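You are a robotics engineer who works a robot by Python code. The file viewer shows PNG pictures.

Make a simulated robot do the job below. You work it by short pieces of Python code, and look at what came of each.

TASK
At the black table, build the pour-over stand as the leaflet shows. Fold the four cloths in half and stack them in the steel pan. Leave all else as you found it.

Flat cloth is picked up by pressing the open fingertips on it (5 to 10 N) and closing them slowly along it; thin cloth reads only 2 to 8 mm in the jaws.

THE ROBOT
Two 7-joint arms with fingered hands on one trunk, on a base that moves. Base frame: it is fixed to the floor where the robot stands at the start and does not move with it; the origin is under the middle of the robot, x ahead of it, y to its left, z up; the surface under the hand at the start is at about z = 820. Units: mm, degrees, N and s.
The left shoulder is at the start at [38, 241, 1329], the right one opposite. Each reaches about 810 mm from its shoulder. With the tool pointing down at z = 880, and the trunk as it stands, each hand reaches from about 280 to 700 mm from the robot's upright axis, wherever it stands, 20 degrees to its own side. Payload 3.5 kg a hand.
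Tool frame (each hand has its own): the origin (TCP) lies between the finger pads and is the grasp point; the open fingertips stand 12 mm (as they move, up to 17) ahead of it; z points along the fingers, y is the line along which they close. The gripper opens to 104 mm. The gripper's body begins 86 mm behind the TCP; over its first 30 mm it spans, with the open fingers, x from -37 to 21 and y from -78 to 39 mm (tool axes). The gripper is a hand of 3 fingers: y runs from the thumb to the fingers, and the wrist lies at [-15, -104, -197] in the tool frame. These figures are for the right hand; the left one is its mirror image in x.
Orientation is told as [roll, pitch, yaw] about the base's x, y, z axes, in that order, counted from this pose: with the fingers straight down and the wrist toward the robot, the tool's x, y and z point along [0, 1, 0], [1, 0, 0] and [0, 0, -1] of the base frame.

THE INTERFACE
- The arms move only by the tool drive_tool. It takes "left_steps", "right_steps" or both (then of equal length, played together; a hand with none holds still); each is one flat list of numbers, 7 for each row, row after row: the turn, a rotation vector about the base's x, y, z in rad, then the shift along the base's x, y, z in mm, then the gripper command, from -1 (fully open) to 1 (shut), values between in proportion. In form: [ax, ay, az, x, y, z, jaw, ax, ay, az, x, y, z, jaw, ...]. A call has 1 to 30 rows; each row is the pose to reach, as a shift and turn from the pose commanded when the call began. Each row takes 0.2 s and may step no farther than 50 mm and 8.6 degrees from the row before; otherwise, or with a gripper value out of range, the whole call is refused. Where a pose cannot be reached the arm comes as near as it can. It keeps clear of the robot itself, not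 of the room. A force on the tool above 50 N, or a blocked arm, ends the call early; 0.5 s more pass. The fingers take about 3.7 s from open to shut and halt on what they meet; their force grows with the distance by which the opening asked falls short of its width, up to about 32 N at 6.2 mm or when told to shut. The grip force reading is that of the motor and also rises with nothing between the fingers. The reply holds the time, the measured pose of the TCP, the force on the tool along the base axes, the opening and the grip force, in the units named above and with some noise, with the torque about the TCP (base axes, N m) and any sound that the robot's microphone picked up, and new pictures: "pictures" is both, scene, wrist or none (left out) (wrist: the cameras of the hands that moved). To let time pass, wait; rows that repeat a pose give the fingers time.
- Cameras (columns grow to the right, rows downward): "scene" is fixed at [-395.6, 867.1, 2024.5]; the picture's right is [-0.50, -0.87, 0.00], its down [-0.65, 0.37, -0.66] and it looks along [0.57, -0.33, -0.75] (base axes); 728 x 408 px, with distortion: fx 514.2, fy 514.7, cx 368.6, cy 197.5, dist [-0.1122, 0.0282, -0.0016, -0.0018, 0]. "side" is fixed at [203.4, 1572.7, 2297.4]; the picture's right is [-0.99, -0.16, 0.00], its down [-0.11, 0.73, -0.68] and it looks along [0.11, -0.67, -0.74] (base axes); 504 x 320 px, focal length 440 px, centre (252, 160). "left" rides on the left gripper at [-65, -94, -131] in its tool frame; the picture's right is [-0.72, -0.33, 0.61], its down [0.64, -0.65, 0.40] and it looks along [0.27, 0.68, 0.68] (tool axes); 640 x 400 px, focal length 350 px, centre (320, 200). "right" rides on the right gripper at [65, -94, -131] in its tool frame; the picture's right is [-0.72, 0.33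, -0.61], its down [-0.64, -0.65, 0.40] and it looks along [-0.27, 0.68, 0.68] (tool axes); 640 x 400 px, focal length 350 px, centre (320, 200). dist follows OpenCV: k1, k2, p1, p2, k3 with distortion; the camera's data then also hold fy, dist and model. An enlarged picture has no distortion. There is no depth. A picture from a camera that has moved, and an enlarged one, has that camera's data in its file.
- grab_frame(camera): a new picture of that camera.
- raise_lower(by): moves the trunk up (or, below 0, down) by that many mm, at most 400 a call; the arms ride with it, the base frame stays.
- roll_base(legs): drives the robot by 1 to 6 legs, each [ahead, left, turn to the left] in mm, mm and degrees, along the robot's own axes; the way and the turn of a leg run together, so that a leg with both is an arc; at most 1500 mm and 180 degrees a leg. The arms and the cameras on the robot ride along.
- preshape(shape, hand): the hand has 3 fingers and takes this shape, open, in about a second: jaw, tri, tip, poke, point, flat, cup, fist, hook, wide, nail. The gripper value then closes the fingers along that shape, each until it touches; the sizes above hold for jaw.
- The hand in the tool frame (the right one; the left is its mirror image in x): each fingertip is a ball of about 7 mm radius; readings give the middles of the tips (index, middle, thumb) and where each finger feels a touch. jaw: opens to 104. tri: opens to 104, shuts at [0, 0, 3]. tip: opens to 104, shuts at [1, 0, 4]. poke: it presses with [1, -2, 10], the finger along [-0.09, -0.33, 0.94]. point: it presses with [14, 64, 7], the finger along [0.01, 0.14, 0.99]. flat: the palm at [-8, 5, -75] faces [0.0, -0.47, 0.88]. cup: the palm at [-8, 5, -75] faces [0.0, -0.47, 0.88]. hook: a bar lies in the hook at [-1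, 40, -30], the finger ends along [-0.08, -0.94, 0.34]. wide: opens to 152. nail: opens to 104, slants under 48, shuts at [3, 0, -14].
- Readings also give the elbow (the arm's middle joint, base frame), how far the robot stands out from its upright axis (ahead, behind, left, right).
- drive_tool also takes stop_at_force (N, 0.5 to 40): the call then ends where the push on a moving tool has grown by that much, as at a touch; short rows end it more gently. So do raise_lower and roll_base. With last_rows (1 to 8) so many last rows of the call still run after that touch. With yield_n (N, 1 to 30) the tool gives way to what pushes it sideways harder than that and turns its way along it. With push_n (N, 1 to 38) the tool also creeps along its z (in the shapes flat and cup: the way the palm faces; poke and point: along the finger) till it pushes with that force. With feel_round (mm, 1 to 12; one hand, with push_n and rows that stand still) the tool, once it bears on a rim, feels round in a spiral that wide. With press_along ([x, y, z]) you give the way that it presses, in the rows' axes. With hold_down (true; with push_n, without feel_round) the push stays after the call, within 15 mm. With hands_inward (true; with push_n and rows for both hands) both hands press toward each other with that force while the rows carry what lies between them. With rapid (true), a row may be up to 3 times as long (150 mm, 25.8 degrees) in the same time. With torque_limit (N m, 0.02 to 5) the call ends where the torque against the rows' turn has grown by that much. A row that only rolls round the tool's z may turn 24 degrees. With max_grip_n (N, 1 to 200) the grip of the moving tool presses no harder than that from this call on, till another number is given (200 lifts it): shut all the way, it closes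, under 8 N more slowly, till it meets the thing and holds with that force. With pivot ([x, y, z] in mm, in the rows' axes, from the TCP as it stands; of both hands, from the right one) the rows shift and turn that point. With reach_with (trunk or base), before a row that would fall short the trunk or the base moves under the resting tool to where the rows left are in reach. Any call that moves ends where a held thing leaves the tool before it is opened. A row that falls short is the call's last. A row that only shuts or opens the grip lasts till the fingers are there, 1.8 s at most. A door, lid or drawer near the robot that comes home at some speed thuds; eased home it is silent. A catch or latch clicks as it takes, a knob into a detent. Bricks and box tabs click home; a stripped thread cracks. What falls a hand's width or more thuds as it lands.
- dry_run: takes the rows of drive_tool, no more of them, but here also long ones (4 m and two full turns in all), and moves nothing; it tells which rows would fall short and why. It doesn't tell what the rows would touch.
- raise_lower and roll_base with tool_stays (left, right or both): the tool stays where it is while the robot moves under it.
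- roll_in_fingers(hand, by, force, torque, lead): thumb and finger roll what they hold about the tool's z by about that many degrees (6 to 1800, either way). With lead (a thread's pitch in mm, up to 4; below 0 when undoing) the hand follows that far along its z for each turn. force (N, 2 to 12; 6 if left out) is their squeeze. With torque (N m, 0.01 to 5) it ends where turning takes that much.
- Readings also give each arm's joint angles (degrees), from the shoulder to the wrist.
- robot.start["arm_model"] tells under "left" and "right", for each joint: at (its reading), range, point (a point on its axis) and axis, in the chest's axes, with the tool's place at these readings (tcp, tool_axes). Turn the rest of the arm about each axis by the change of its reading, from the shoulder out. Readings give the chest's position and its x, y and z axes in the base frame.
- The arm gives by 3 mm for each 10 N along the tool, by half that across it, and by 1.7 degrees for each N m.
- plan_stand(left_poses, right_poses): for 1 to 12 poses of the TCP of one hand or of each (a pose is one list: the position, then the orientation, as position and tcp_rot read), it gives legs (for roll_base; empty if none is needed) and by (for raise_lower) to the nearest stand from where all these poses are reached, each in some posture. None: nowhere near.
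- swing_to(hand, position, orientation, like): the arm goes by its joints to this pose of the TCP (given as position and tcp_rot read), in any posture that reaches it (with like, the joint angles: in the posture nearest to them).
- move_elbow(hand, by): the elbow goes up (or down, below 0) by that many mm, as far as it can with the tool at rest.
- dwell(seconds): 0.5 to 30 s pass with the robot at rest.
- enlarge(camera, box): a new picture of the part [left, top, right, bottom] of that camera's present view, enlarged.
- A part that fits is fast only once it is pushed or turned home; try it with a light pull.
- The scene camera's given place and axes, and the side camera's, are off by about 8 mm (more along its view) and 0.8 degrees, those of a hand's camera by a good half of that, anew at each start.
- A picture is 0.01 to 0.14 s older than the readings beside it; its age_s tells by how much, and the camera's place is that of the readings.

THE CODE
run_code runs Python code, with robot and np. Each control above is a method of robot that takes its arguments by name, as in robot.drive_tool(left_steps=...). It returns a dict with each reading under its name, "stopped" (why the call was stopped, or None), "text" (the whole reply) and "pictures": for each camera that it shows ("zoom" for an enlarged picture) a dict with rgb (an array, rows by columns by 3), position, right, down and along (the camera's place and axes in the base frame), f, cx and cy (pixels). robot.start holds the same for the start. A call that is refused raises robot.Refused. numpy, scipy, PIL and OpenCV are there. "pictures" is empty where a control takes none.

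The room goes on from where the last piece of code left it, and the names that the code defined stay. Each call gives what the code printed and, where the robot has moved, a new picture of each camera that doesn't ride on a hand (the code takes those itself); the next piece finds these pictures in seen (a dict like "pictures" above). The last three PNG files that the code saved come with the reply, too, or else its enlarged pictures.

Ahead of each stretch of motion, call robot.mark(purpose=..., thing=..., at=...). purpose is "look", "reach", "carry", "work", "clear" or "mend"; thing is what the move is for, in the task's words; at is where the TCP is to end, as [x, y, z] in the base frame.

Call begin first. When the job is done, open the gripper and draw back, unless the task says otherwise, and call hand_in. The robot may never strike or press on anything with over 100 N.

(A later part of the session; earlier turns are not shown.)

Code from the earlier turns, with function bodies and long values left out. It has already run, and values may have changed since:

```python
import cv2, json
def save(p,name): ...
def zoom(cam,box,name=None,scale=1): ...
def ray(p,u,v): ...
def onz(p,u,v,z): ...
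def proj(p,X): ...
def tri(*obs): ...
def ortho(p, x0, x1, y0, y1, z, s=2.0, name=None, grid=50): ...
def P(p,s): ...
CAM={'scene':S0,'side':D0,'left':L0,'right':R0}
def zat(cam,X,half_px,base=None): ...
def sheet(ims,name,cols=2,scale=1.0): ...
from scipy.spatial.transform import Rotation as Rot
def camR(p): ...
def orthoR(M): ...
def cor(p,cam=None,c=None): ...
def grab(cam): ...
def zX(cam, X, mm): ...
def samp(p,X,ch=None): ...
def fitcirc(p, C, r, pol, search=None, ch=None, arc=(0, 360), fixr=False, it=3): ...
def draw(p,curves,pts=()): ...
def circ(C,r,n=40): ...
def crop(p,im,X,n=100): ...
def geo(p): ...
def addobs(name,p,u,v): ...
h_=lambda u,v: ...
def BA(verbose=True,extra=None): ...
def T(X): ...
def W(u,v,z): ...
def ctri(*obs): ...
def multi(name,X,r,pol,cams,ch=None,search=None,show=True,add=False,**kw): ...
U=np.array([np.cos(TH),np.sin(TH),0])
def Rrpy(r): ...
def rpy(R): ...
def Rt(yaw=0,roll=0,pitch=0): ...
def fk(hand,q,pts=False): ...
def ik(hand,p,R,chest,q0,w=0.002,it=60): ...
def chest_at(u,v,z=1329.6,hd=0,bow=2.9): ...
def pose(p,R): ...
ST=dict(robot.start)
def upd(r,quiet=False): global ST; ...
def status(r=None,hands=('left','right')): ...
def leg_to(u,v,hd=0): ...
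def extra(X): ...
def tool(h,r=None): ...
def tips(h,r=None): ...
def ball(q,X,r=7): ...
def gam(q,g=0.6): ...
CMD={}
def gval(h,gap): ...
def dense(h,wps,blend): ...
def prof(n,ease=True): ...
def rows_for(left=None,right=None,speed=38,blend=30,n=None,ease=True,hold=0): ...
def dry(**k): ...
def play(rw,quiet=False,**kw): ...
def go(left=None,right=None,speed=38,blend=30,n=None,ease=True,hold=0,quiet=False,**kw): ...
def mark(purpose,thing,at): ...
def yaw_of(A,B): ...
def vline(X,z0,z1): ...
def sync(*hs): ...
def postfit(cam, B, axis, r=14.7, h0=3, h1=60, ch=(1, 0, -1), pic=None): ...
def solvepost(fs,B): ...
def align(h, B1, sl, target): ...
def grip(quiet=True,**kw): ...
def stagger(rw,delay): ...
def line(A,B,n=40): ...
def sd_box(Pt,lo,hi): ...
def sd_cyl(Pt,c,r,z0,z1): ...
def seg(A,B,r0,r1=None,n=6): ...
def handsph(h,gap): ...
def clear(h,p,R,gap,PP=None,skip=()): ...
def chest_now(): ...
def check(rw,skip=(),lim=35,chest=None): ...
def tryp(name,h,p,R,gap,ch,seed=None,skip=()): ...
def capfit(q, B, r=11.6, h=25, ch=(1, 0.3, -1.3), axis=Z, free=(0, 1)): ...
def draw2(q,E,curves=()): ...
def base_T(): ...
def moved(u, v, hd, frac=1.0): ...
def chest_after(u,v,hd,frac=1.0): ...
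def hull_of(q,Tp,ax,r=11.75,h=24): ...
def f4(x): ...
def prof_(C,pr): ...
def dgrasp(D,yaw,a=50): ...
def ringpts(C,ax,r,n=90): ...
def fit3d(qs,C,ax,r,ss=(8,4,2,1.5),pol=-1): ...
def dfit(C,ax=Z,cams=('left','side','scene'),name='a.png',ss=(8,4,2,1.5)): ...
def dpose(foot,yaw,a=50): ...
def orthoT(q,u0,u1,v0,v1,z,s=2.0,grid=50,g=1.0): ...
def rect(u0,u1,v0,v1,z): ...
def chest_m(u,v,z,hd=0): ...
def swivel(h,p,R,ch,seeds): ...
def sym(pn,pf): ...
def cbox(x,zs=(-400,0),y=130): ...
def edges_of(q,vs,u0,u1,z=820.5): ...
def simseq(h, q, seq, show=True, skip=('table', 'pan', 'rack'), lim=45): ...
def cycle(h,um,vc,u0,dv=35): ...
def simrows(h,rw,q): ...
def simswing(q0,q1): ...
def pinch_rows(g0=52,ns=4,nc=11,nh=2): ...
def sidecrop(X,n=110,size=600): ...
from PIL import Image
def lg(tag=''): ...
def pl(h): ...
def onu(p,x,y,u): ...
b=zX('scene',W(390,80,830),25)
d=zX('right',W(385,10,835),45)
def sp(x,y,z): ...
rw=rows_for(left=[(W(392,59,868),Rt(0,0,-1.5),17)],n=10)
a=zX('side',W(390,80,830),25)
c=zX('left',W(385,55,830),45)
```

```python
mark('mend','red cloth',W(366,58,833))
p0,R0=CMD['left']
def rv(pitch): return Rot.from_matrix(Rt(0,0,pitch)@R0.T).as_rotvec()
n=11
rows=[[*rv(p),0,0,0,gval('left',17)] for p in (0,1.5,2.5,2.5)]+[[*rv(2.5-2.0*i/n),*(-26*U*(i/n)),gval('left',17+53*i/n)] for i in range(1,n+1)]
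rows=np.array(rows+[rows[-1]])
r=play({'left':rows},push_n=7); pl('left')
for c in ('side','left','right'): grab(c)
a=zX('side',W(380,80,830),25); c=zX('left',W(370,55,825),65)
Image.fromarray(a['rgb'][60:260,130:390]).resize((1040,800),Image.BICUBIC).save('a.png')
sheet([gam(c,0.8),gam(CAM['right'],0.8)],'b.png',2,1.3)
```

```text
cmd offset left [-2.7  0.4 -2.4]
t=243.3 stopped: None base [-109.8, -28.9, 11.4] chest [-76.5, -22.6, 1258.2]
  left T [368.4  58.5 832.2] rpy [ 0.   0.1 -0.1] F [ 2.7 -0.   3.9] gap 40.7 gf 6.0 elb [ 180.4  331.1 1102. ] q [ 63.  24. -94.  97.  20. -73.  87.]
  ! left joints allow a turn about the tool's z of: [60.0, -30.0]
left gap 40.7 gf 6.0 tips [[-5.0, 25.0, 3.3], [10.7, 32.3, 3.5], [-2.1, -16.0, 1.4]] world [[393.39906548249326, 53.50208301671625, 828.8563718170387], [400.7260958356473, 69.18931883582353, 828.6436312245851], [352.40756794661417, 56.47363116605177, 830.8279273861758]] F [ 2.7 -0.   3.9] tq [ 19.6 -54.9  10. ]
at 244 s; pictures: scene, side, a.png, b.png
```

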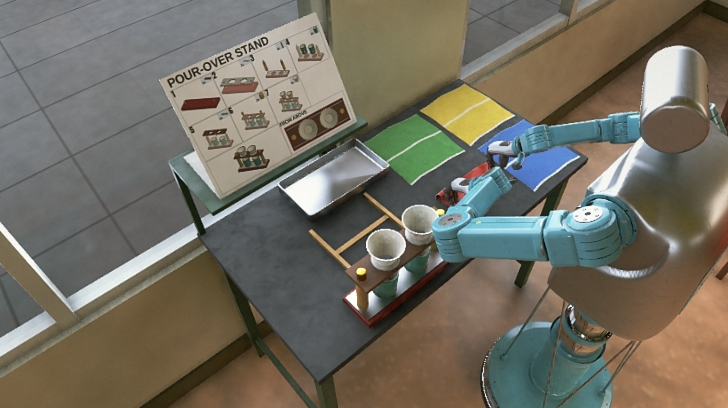

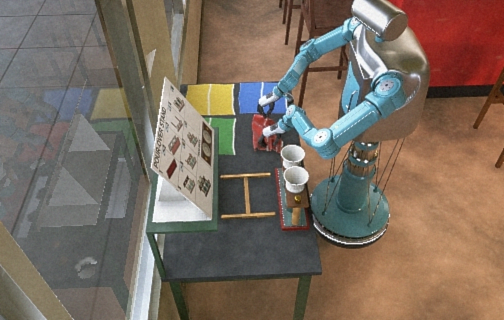

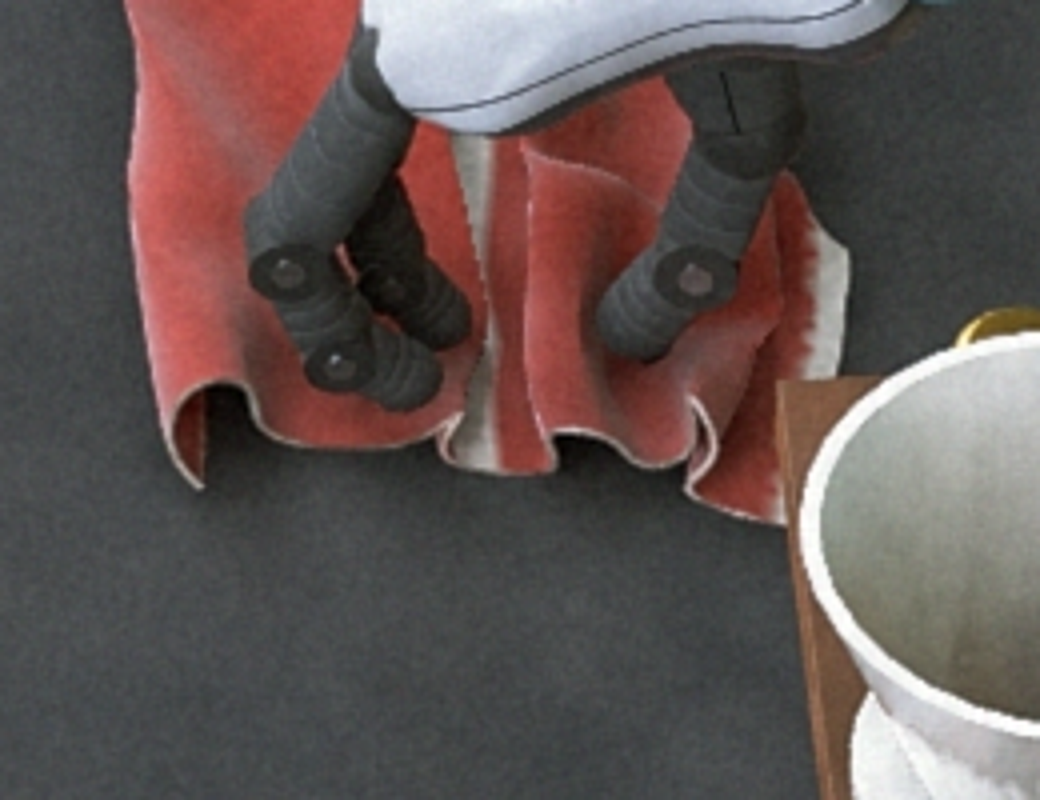

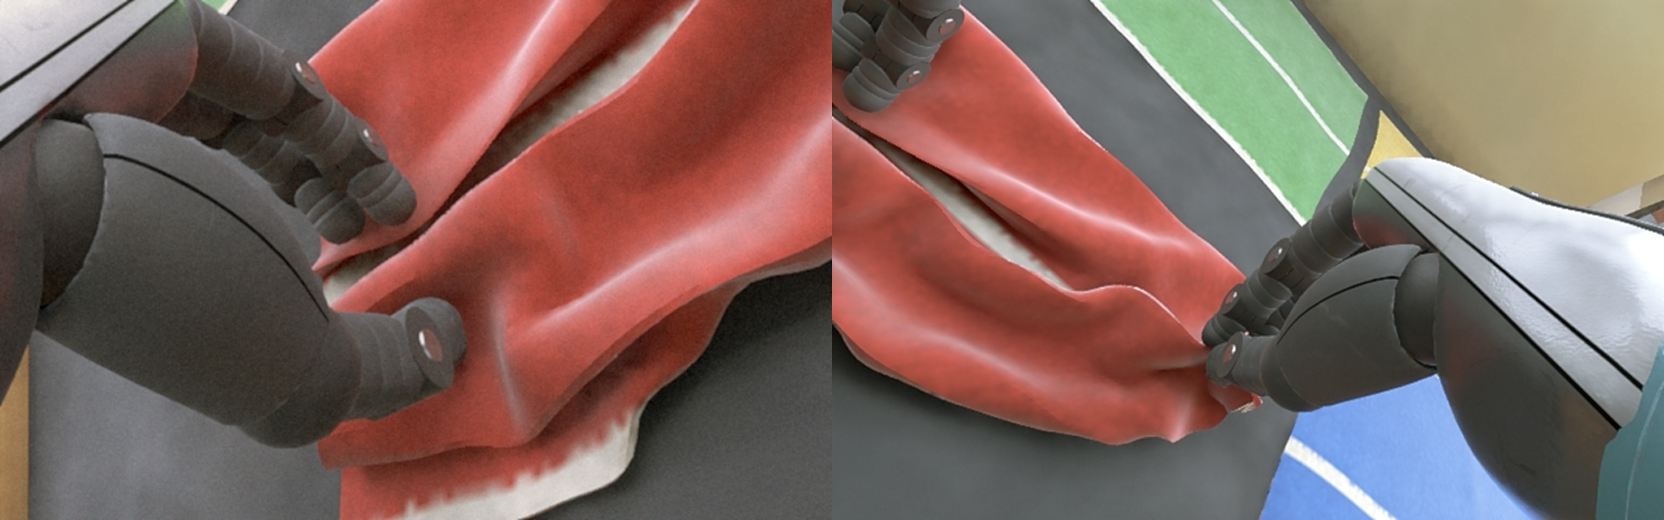

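```python
mark('work','red cloth',W(369,58,832))
r=play({'left':np.array([[0,0,0,0,0,0,gval('left',g)] for g in (41,41,0,0)])},push_n=7,max_grip_n=22); pl('left')
for c in ('side','left','right'): grab(c)
a=zX('side',W(380,80,830),25); c=zX('left',W(370,55,825),55)
Image.fromarray(a['rgb'][60:260,130:390]).resize((1040,800),Image.BICUBIC).save('a.png')
sheet([gam(c,0.8),gam(CAM['right'],0.8)],'b.png',2,1.3)
```

```text
cmd offset left [-2.9 -0.5 -4.7]
t=247.4 stopped: None base [-109.8, -28.9, 11.4] chest [-77.2, -22.6, 1258.3]
  left T [368.6  58.8 833.4] rpy [-0.1 -0.1 -0.1] F [2.7 0.4 5.9] gap 5.4 gf 22.3 elb [ 180.4  331.1 1103. ] q [ 63.  24. -94.  97.  20. -73.  87.]
  ! left joints allow a turn about the tool's z of: [60.0, -30.0]
left gap 5.4 gf 22.3 tips [[-5.9, 17.1, 3.7], [11.9, 16.4, 3.5], [0.3, 3.9, 1.0]] world [[385.6665521034294, 52.88399223299112, 829.7401538075649], [384.99732679973215, 70.68550931888068, 829.907864670879], [372.47272807093606, 59.111732217168026, 832.4062862290858]] F [2.7 0.4 5.9] tq [  9.8 -52.9  30. ]
at 248 s; pictures: scene, side, a.png, b.png
```

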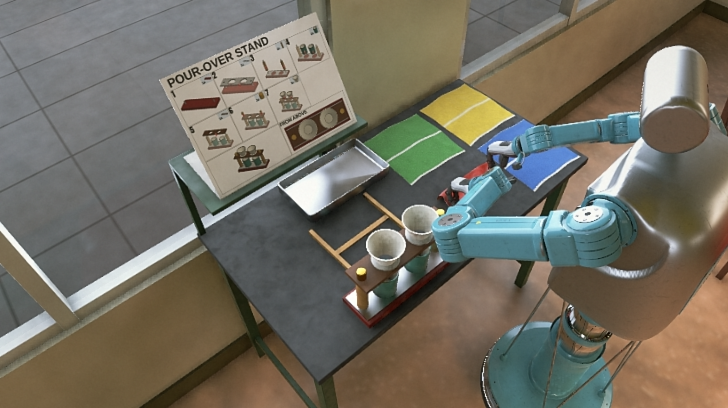

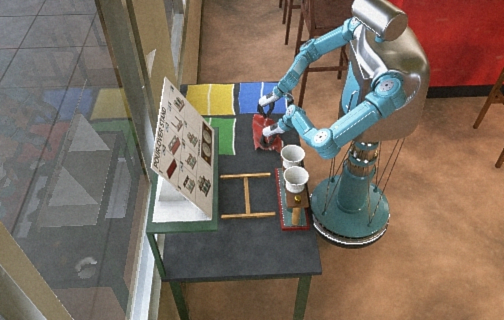

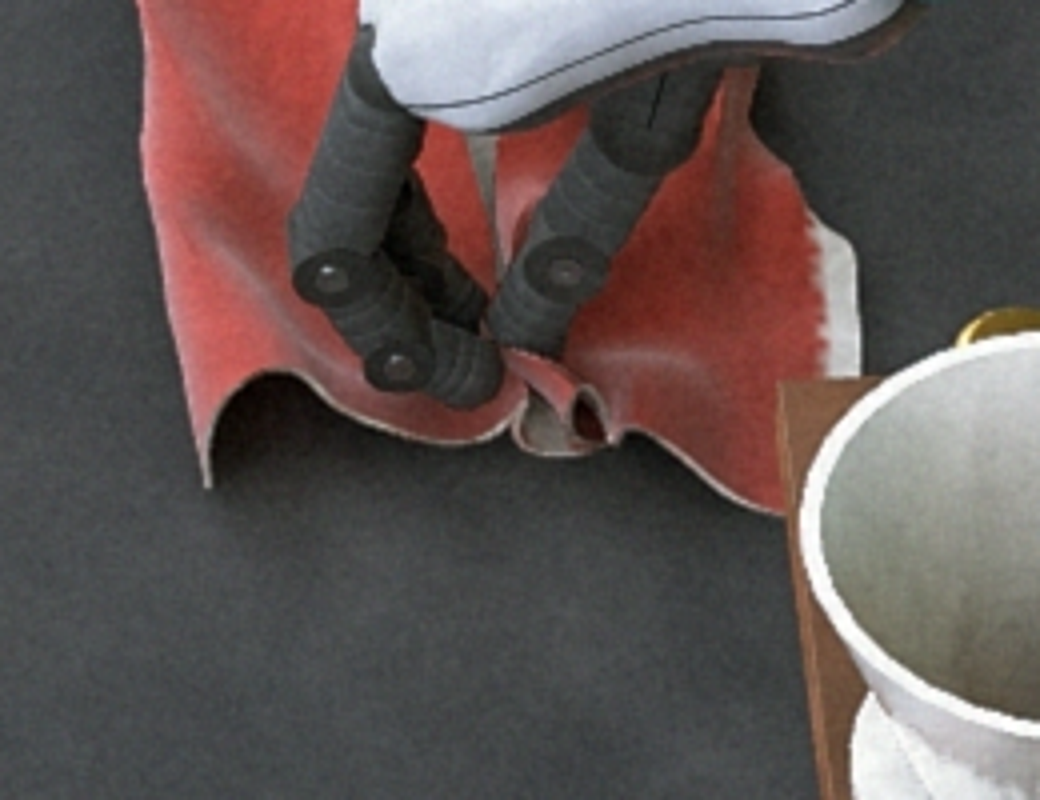

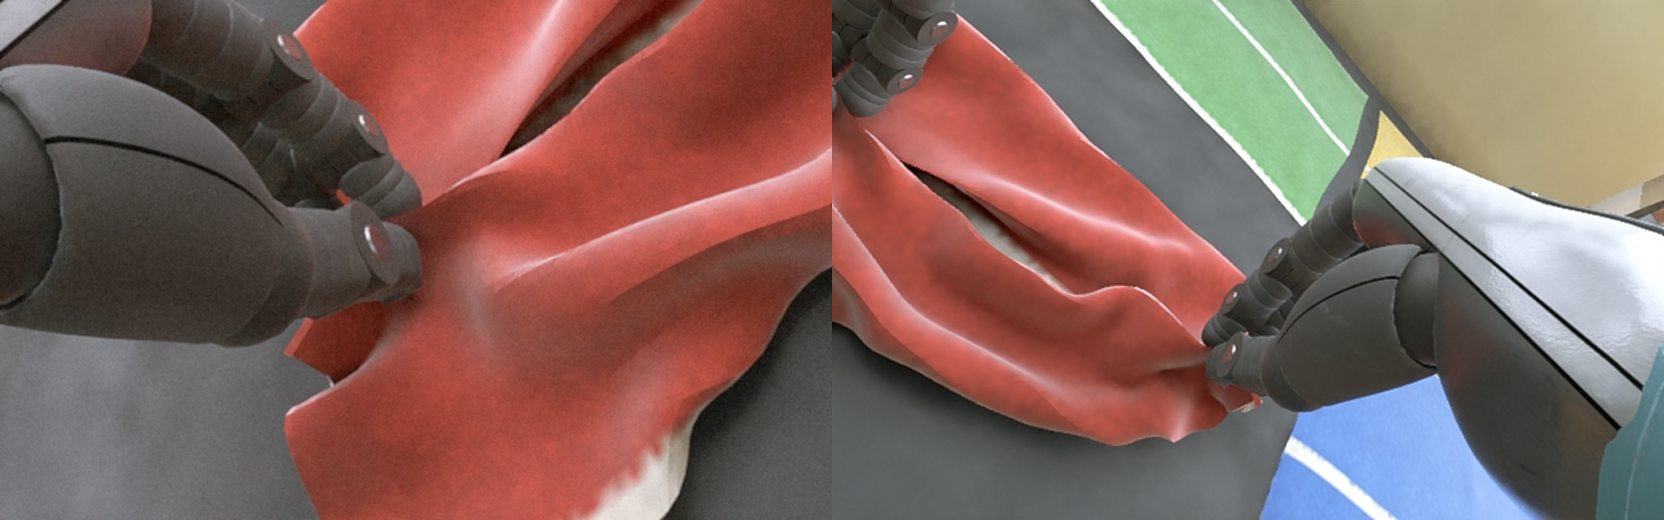

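```python
mark('work','red cloth',W(378,60,864))
go(left=[(W(372,59,845),Rt(0,0,0),0),(W(378,62,864),Rt(0,0,0),0)],speed=8,blend=5); pl('left')
for c in ('side','left','right'): grab(c)
a=zX('side',W(380,80,845),25); c=zX('left',W(378,60,855),55)
Image.fromarray(a['rgb'][60:260,130:390]).resize((1040,800),Image.BICUBIC).save('a.png')
sheet([gam(c,0.8),gam(CAM['right'],0.8)],'b.png',2,1.3)
```

```text
t=249.2 stopped: None base [-109.8, -28.9, 11.4] chest [-76.9, -22.6, 1258.3]
  left T [378.1  62.6 864.7] rpy [ 0.   0.5 -0.1] F [-0.3  0.1  0. ] gap 1.1 gf 21.9 elb [ 186.8  337.9 1117. ] q [ 66.  25. -91. 100.  25. -75.  84.]
  ! left joints allow a turn about the tool's z of: [60.0, -110.0]
left gap 1.1 gf 21.9 tips [[-6.9, 15.4, 3.6], [11.9, 14.3, 3.0], [0.1, 4.3, 1.3]] world [[393.4569895486976, 55.699781828432776, 860.9657484302941], [392.3950811952618, 74.50166384410068, 861.5753247731808], [382.3897174079417, 62.719108543476416, 863.3625253973736]] F [-0.3  0.1  0. ] tq [-29.4 -45.1 -20. ]
at 249 s; pictures: scene, side, a.png, b.png
```

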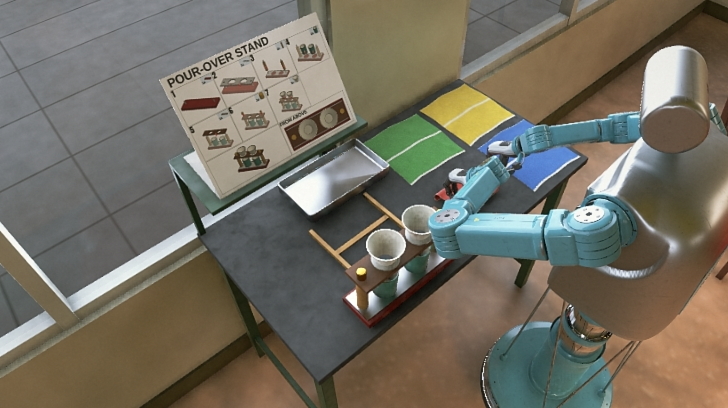

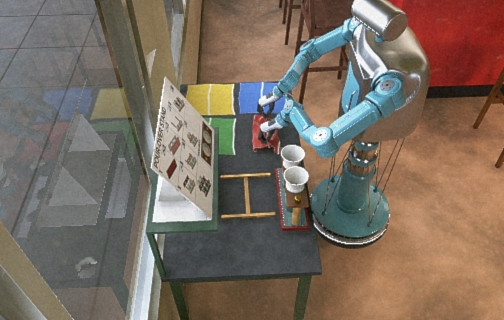

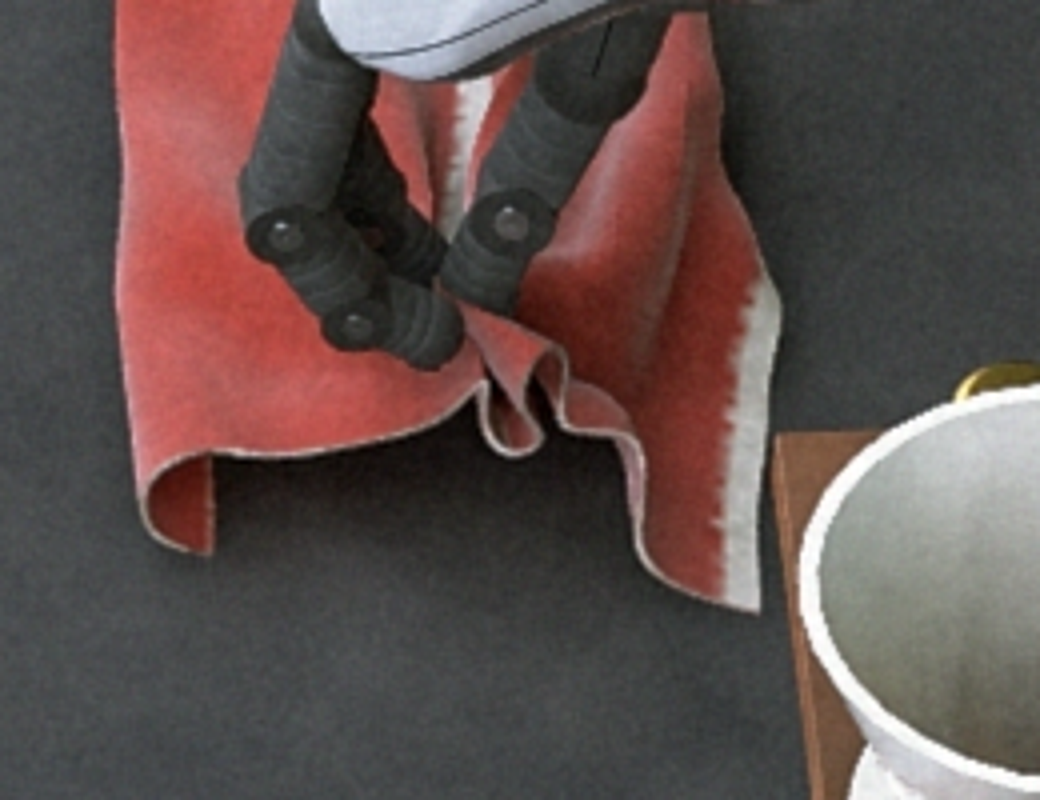

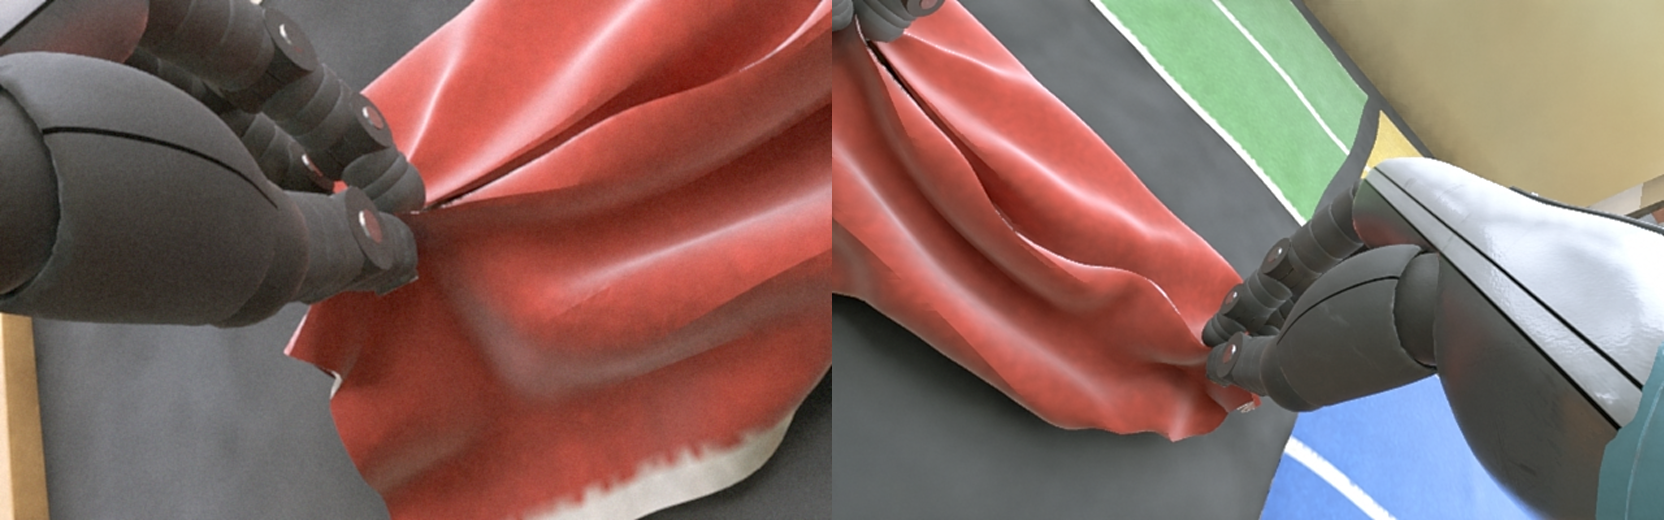

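```python
mark('carry','red cloth',W(388,60,962))
rw=rows_for(left=[(W(377,61,920),Rt(0,0,-5),0),(W(388,60,960),Rt(0,0,-15),0)],right=[(W(386,-118,920),Rt(0,0,-5),0),(W(397,-122,962),Rt(0,0,-15),0)],speed=14)
check(rw,lim=60)
play(rw)
for c in ('scene','side','left','right'): grab(c)
a=zX('side',W(397,-20,910),90); b=zX('side',W(397,80,910),40)
sheet([a,b,gam(CAM['left'],0.7),gam(CAM['right'],0.7)],'a.png',2,1.3)
```

```text
check left 10 rows, ik err 0 {'table': (39, 0), 'dripR': (39, 0)} elbow [ 194.   351.1 1143.5] q [ 71.  28. -90. 115.  14. -86.  89.]
check right 10 rows, ik err 0 {'table': (39, 0)} elbow [ 139.9 -392.3 1079.1] q [ 51.  34. -65. 118.   7. -85.  69.]
t=252.0 stopped: None base [-109.8, -28.9, 11.4] chest [-76.9, -22.7, 1258.4]
  left T [388.5  60.1 961. ] rpy [  0.3 -14.5  -0.3] F [-0.2 -0.8  0.3] gap 0.7 gf 21.8 elb [ 195.5  350.5 1148. ] q [ 72.  28. -91. 114.  15. -86.  89.]
  right T [ 396.7 -122.3  962.9] rpy [  0.1 -15.1   0. ] F [-0.1  0.2  0.2] gap 0.0 gf 25.0 elb [ 139.7 -393.  1079. ] q [ 50.  34. -65. 118.   7. -85.  69.]
  ! left joints allow a turn about the tool's z of: [70.0, -90.0] | right joints allow a turn about the tool's z of: [70.0, -240.0]
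at 252 s; pictures: scene, side, a.png
```

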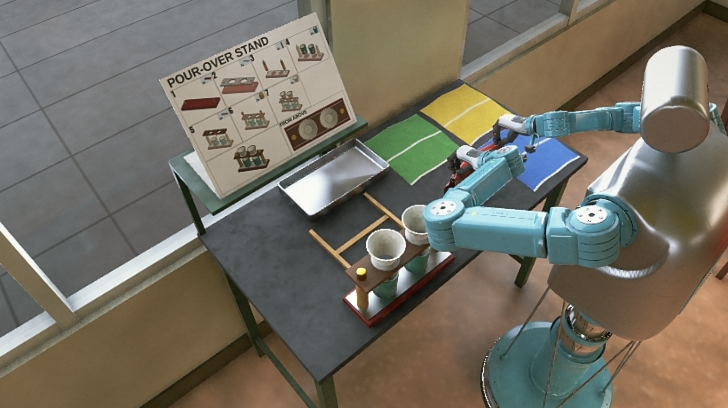

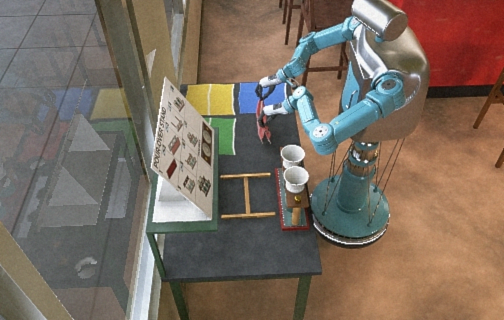

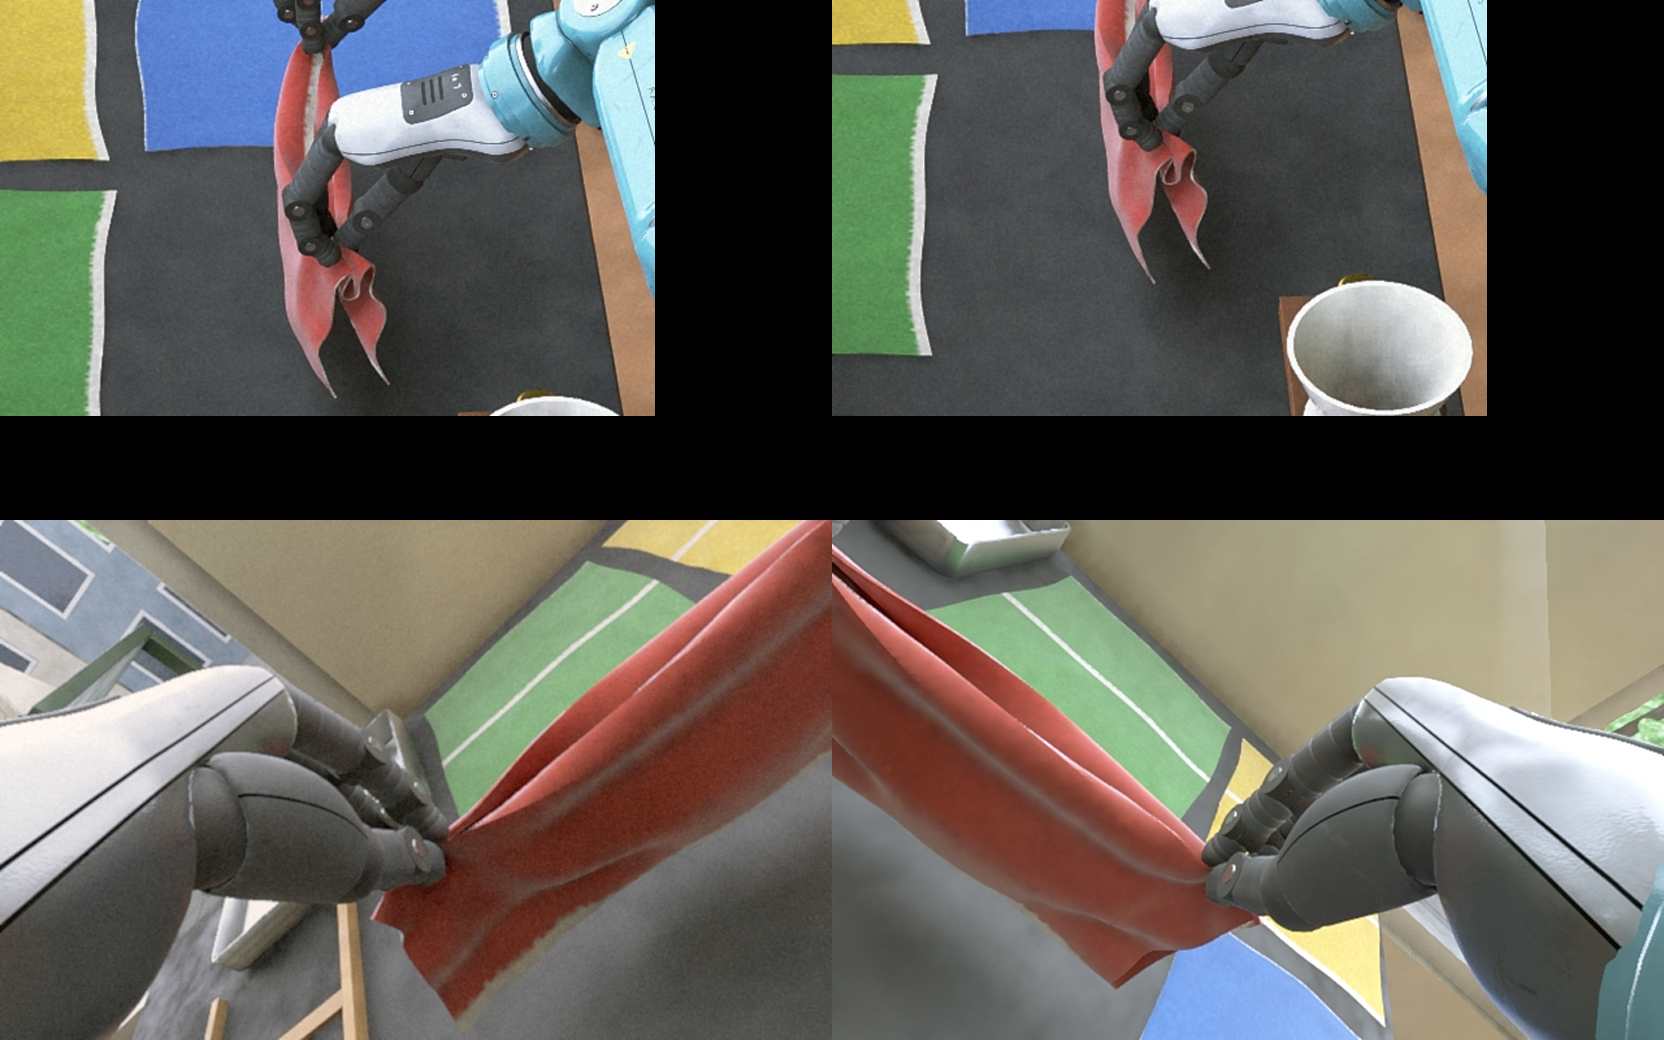

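```python
B0=(-113,-6); P_=(48,303)
for h,s,du,v0,vp in (('left',1,-9,60,369),('right',-1,0,-122,187)):
    seq=[('now',B0,(397+du,v0,962),(0,0,-15)),('roll',P_,(558+du,vp,962),(0,0,-15)),('rim',P_,(630+du,vp,935),(0,0,-25)),('mid',P_,(700+du,vp,880),(0,0,-28)),('lay',P_,(755+du,vp,842),(0,0,-28)),('up',P_,(700,vp,895),(0,0,-25)),('back',P_,(558,vp,962),(0,0,-15))]
    simseq(h,np.array(ST[h+'_joint angles']),seq,skip=('table',),lim=70)
```

```text
left now err 0 elb [ 196.  351. 1148.] q [ 72.  28. -91. 115.  15. -86.  90.] {'dripR': 70}
  left roll err 0 elb [ 357.  660. 1148.] q [ 72.  28. -91. 115.  15. -86.  90.] {'shelf': 39, 'leaflet': 66, 'stand': 50, 'pins': 57, 'dripR': 28, 'dripL': 49}
  left rim err 0 elb [ 358.  643. 1133.] q [ 70.  25. -94.  99.   1. -74.  94.] {'shelf': 31, 'leaflet': 60, 'pan': 56, 'dripR': 56, 'dripL': 42}
  left mid err 0 elb [ 360.  598. 1112.] q [ 66.  16. -95.  72.  -6. -57.  99.] {'shelf': 47, 'pan': 19, 'rack': 64, 'dripR': 68, 'dripL': 43}
  left lay err 0 elb [ 360.  524. 1102.] q [ 65.   2. -95.  38.  -9. -37. 103.] {'shelf': 69, 'wall': 46, 'stand': 67, 'pins': 55, 'pan': -3, 'rack': 58, 'dripL': 31}
  left up err 0 elb [ 368.  597. 1126.] q [ 69.  16. -94.  71.   1. -56.  94.] {'shelf': 40, 'leaflet': 70, 'wall': 52, 'pins': 61, 'pan': 4, 'rack': 64, 'dripL': 40}
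  left back err 0 elb [ 360.  659. 1153.] q [ 73.  28. -92. 113.  15. -85.  90.] {'shelf': 27, 'leaflet': 56, 'pan': 32, 'dripR': 65, 'dripL': 57}
  right now err 0 elb [ 137. -391. 1079.] q [ 51.  34. -65. 118.   7. -84.  69.] {}
  right roll err 0 elb [ 298.  -82. 1079.] q [ 51.  34. -65. 118.   7. -84.  69.] {'shelf': 54}
  right rim err 0 elb [ 302.  -64. 1070.] q [ 50.  30. -67. 101.  -6. -68.  73.] {'shelf': 50, 'pan': 54}
  right mid err 0 elb [ 318.  -18. 1062.] q [ 51.  20. -68.  74. -14. -49.  78.] {'shelf': 65, 'pan': 25}
  right lay err 0 elb [ 342.   51. 1074.] q [ 56.   7. -68.  41. -21. -31.  85.] {'wall': 37, 'shelfpost': 35, 'pan': -3, 'rack': 58}
  right up err 0 elb [ 325.  -22. 1073.] q [ 54.  21. -68.  76.  -6. -52.  74.] {'shelf': 59, 'wall': 44, 'shelfpost': 37, 'pan': 4, 'rack': 65}
  right back err 0 elb [ 300.  -83. 1082.] q [ 51.  34. -66. 118.   8. -84.  69.] {'shelf': 51, 'pan': 32}
at 252 s; pictures: none, as the robot has not moved
```

```python
mark('carry','red cloth',W(549,369,961))
r=robot.roll_base(legs=[leg_to(48,303,0)]); upd(r); sync(); print(base_T())
for c in ('scene','side','left','right'): grab(c)
a=zX('side',W(620,280,880),170); b=zX('scene',W(620,280,880),170)
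sheet([a,b,gam(CAM['left'],0.8),gam(CAM['right'],0.8)],'a.png',2,1.3)
```

```text
t=254.8 stopped: None base [-11.2, 303.6, 11.2] chest [21.0, 308.0, 1258.4]
  left T [549.3 361.5 960.6] rpy [  0.2 -14.4  -0.5] F [-0.1 -0.9  1. ] gap 0.7 gf 22.1 elb [ 358.8  652.3 1147. ] q [ 72.  28. -91. 114.  15. -86.  89.]
  right T [556.4 179.1 962.6] rpy [  0.1 -15.1  -0.4] F [-0.6 -0.8  0.3] gap 0.0 gf 24.8 elb [ 297.1  -90.  1079. ] q [ 50.  34. -65. 118.   7. -85.  69.]
  cmd offset left [-0.3 -1.   0.7]
(np.float64(48.50636521630632), np.float64(299.90920715026795), -0.10000000000000142)
at 255 s; pictures: scene, side, a.png
```

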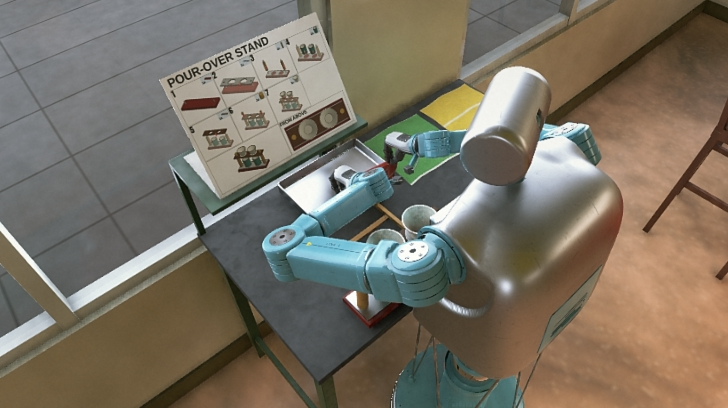

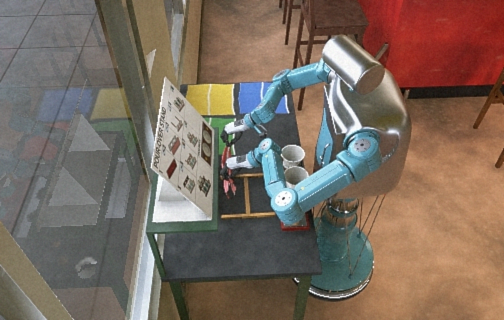

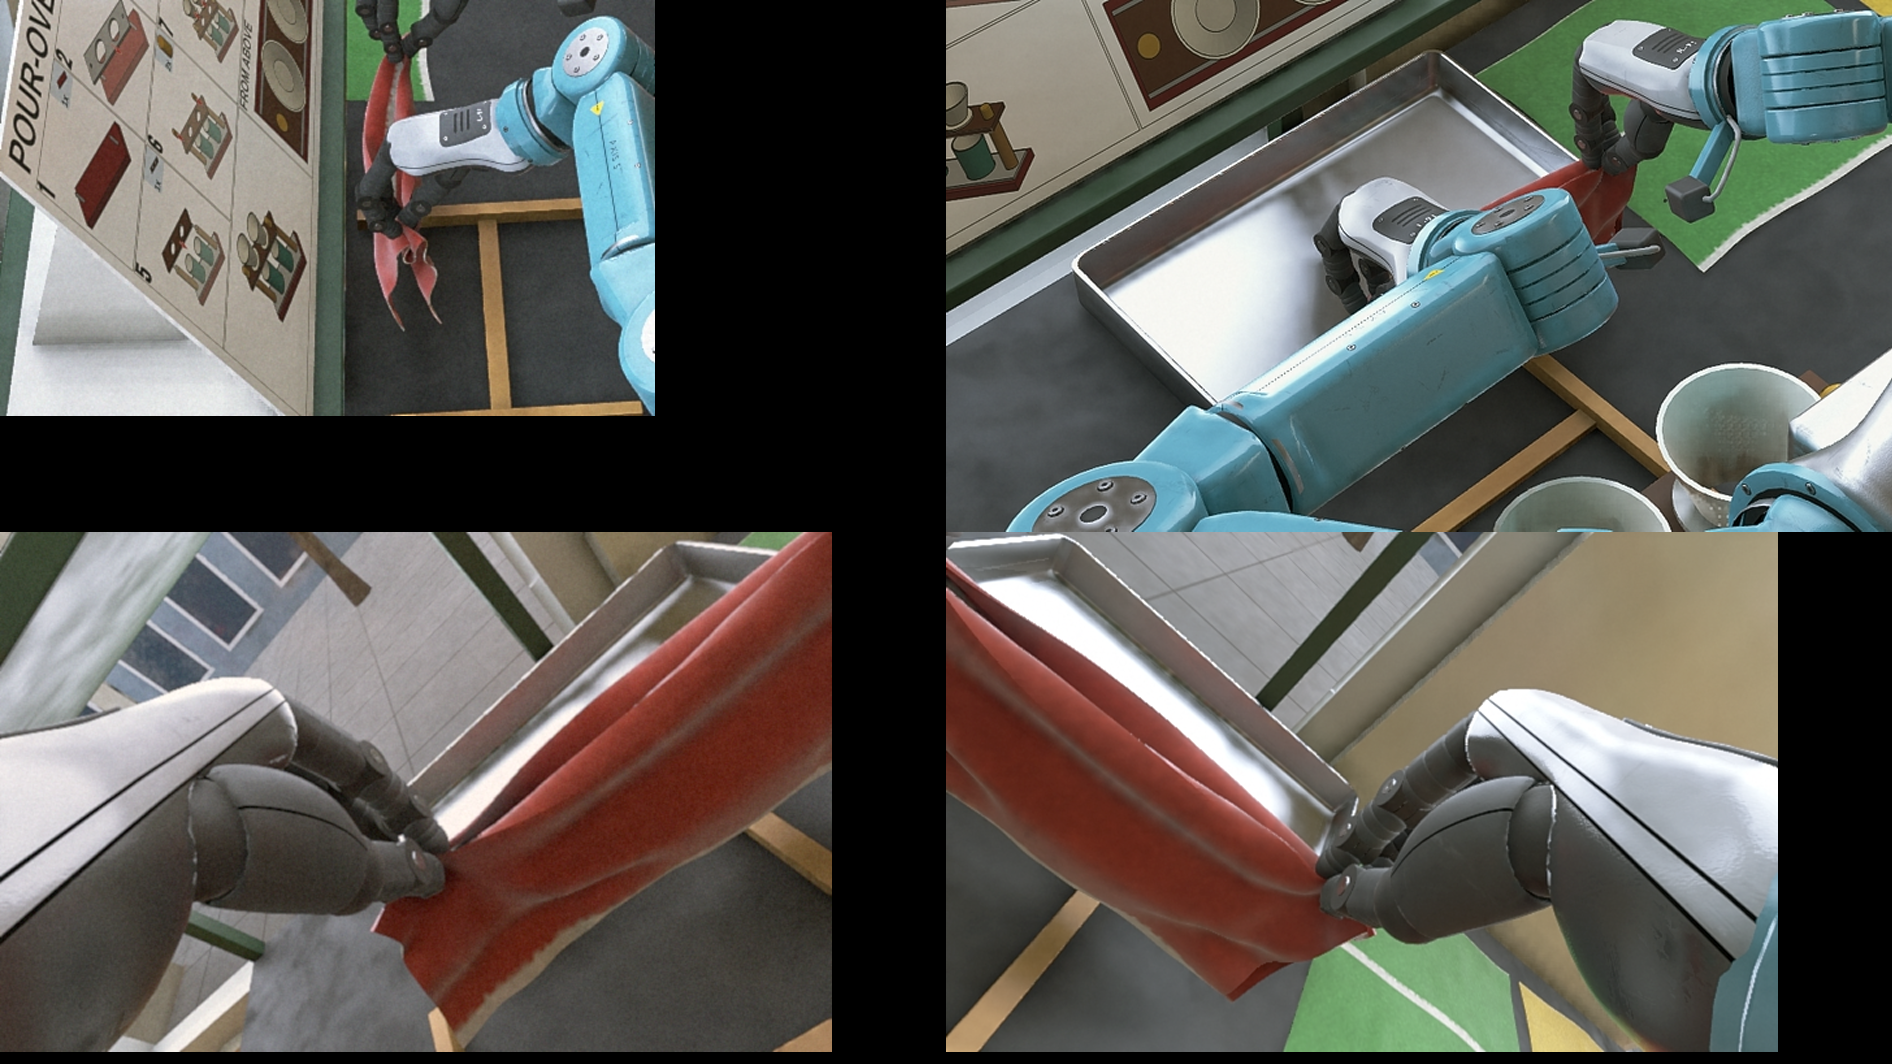

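```python
rim=np.array([W(u,v,859) for u,v in ((618,123),(792,123),(792,438),(618,438),(618,123))])
rimd=np.vstack([np.linspace(rim[i],rim[i+1],30) for i in range(4)])
ims=[]
for c in ('left','right'):
    q=cor(CAM[c],c); im=q['rgb'].copy()
    for p in proj(q,rimd):
        if 0<=p[0]<640 and 0<=p[1]<400: cv2.circle(im,(int(round(p[0])),int(round(p[1]))),1,(0,255,0),-1)
    ims.append(im)
sheet(ims,'a.png',2,1.3)
def laypath(du,v,zf,uf=742):
    return [(W(612+du,v,925),Rt(0,0,-22),0),(W(690+du,v,880),Rt(0,0,-24),0),(W(uf+du,v,zf),Rt(0,0,-20),0)]
kw=dict(left=laypath(-9,368,841),right=laypath(0,186,843),speed=16,blend=30)
rw=rows_for(**kw); check(rw,lim=50); dry(**kw);
```

```text
check left 16 rows, ik err 0 {'shelf': (36, 1), 'table': (7, 15), 'pan': (4, 15), 'dripL': (37, 4)} elbow [ 367.8  537.1 1112.4] q [ 67.   5. -95.  45.   7. -39.  89.]
check right 16 rows, ik err 0 {'table': (9, 15), 'pan': (6, 15)} elbow [ 348.2   36.9 1083.5] q [ 58.   9. -69.  46.  -1. -36.  70.]
dry: 16 rows; every row is in reach
left fingertips at the last pose, as now bent (base frame): [[663.0, 501.0, 843.0], [659.0, 519.0, 842.0], [651.0, 507.0, 840.0]]
right fingertips at the last pose, as now bent (base frame): [[695.0, 335.0, 841.0], [700.0, 318.0, 843.0], [688.0, 325.0, 839.0]]
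at 256 s; pictures: scene, side, a.png
```

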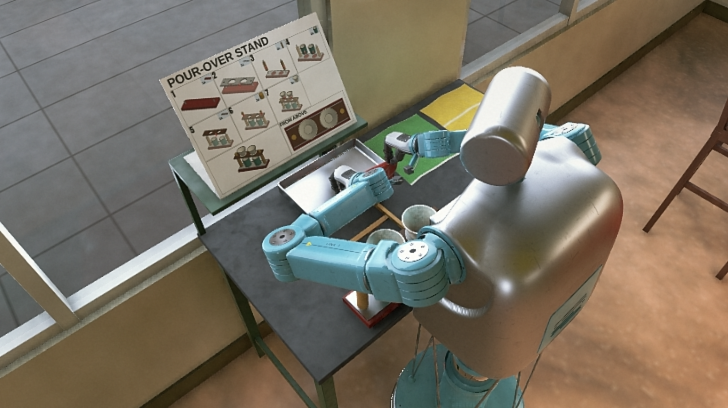

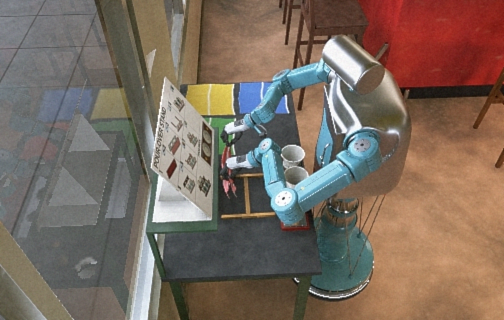

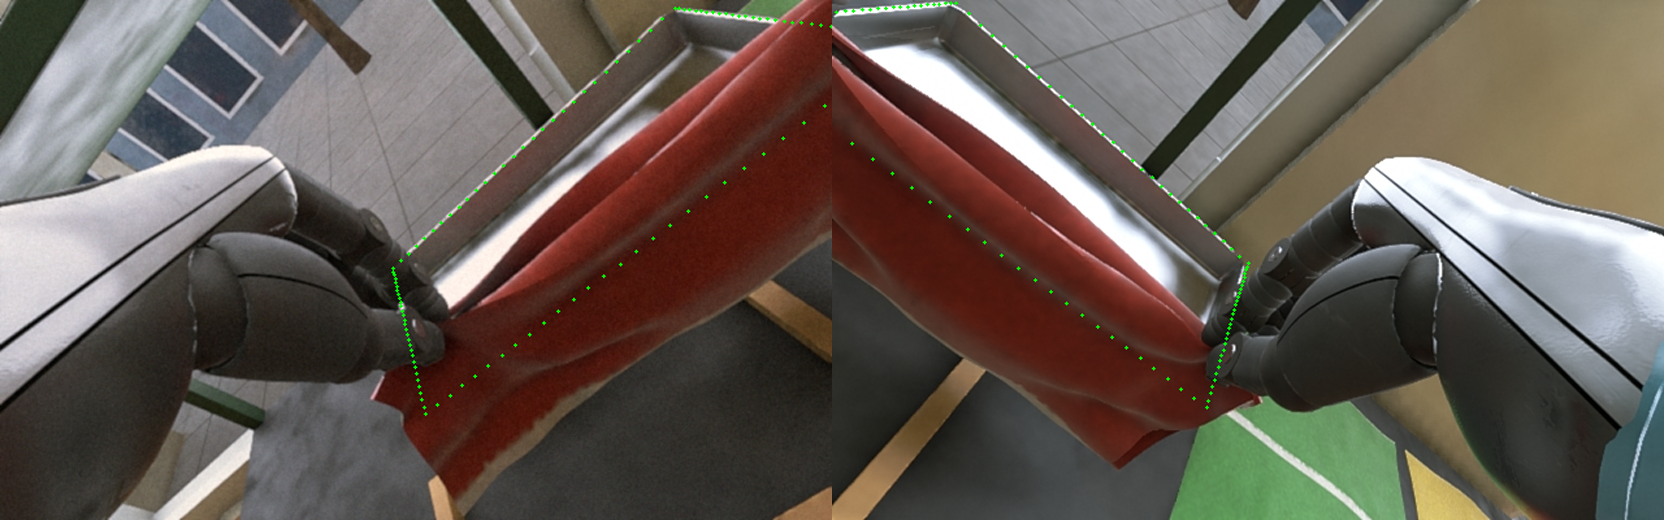

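```python
def laypath(du,v,zf,uf=742):
    return [(W(618+du,v,932),Rt(0,0,-22),0),(W(692+du,v,882),Rt(0,0,-24),0),(W(uf+du,v,zf),Rt(0,0,-20),0)]
mark('carry','red cloth',W(733,368,841))
kw=dict(left=laypath(-9,368,841),right=laypath(0,186,843),speed=16,blend=30)
rw=rows_for(**kw); play(rw)
for c in ('scene','side','left','right'): grab(c)
b=zX('scene',W(700,280,830),110)
sheet([gam(CAM['left'],0.8),gam(CAM['right'],0.8),b],'a.png',2,1.3)
```

```text
t=259.7 stopped: None base [-11.1, 304.0, 11.2] chest [20.9, 307.7, 1258.2]
  left T [733.3 368.6 841.5] rpy [  0.2 -20.1  -0.3] F [-0.7 -1.7  3.1] gap 0.4 gf 22.2 elb [ 367.4  537.4 1111. ] q [ 67.   5. -93.  45.   7. -39.  88.]
  right T [741.9 186.4 844.4] rpy [  0.  -20.1   0. ] F [-0.8  0.3  0.6] gap 0.0 gf 25.7 elb [ 346.9   36.7 1082. ] q [ 58.   9. -68.  47.  -1. -37.  69.]
  ! left joints allow a turn about the tool's z of: [50.0, -30.0] | right joints allow a turn about the tool's z of: [40.0, -30.0]
at 260 s; pictures: scene, side, a.png
```

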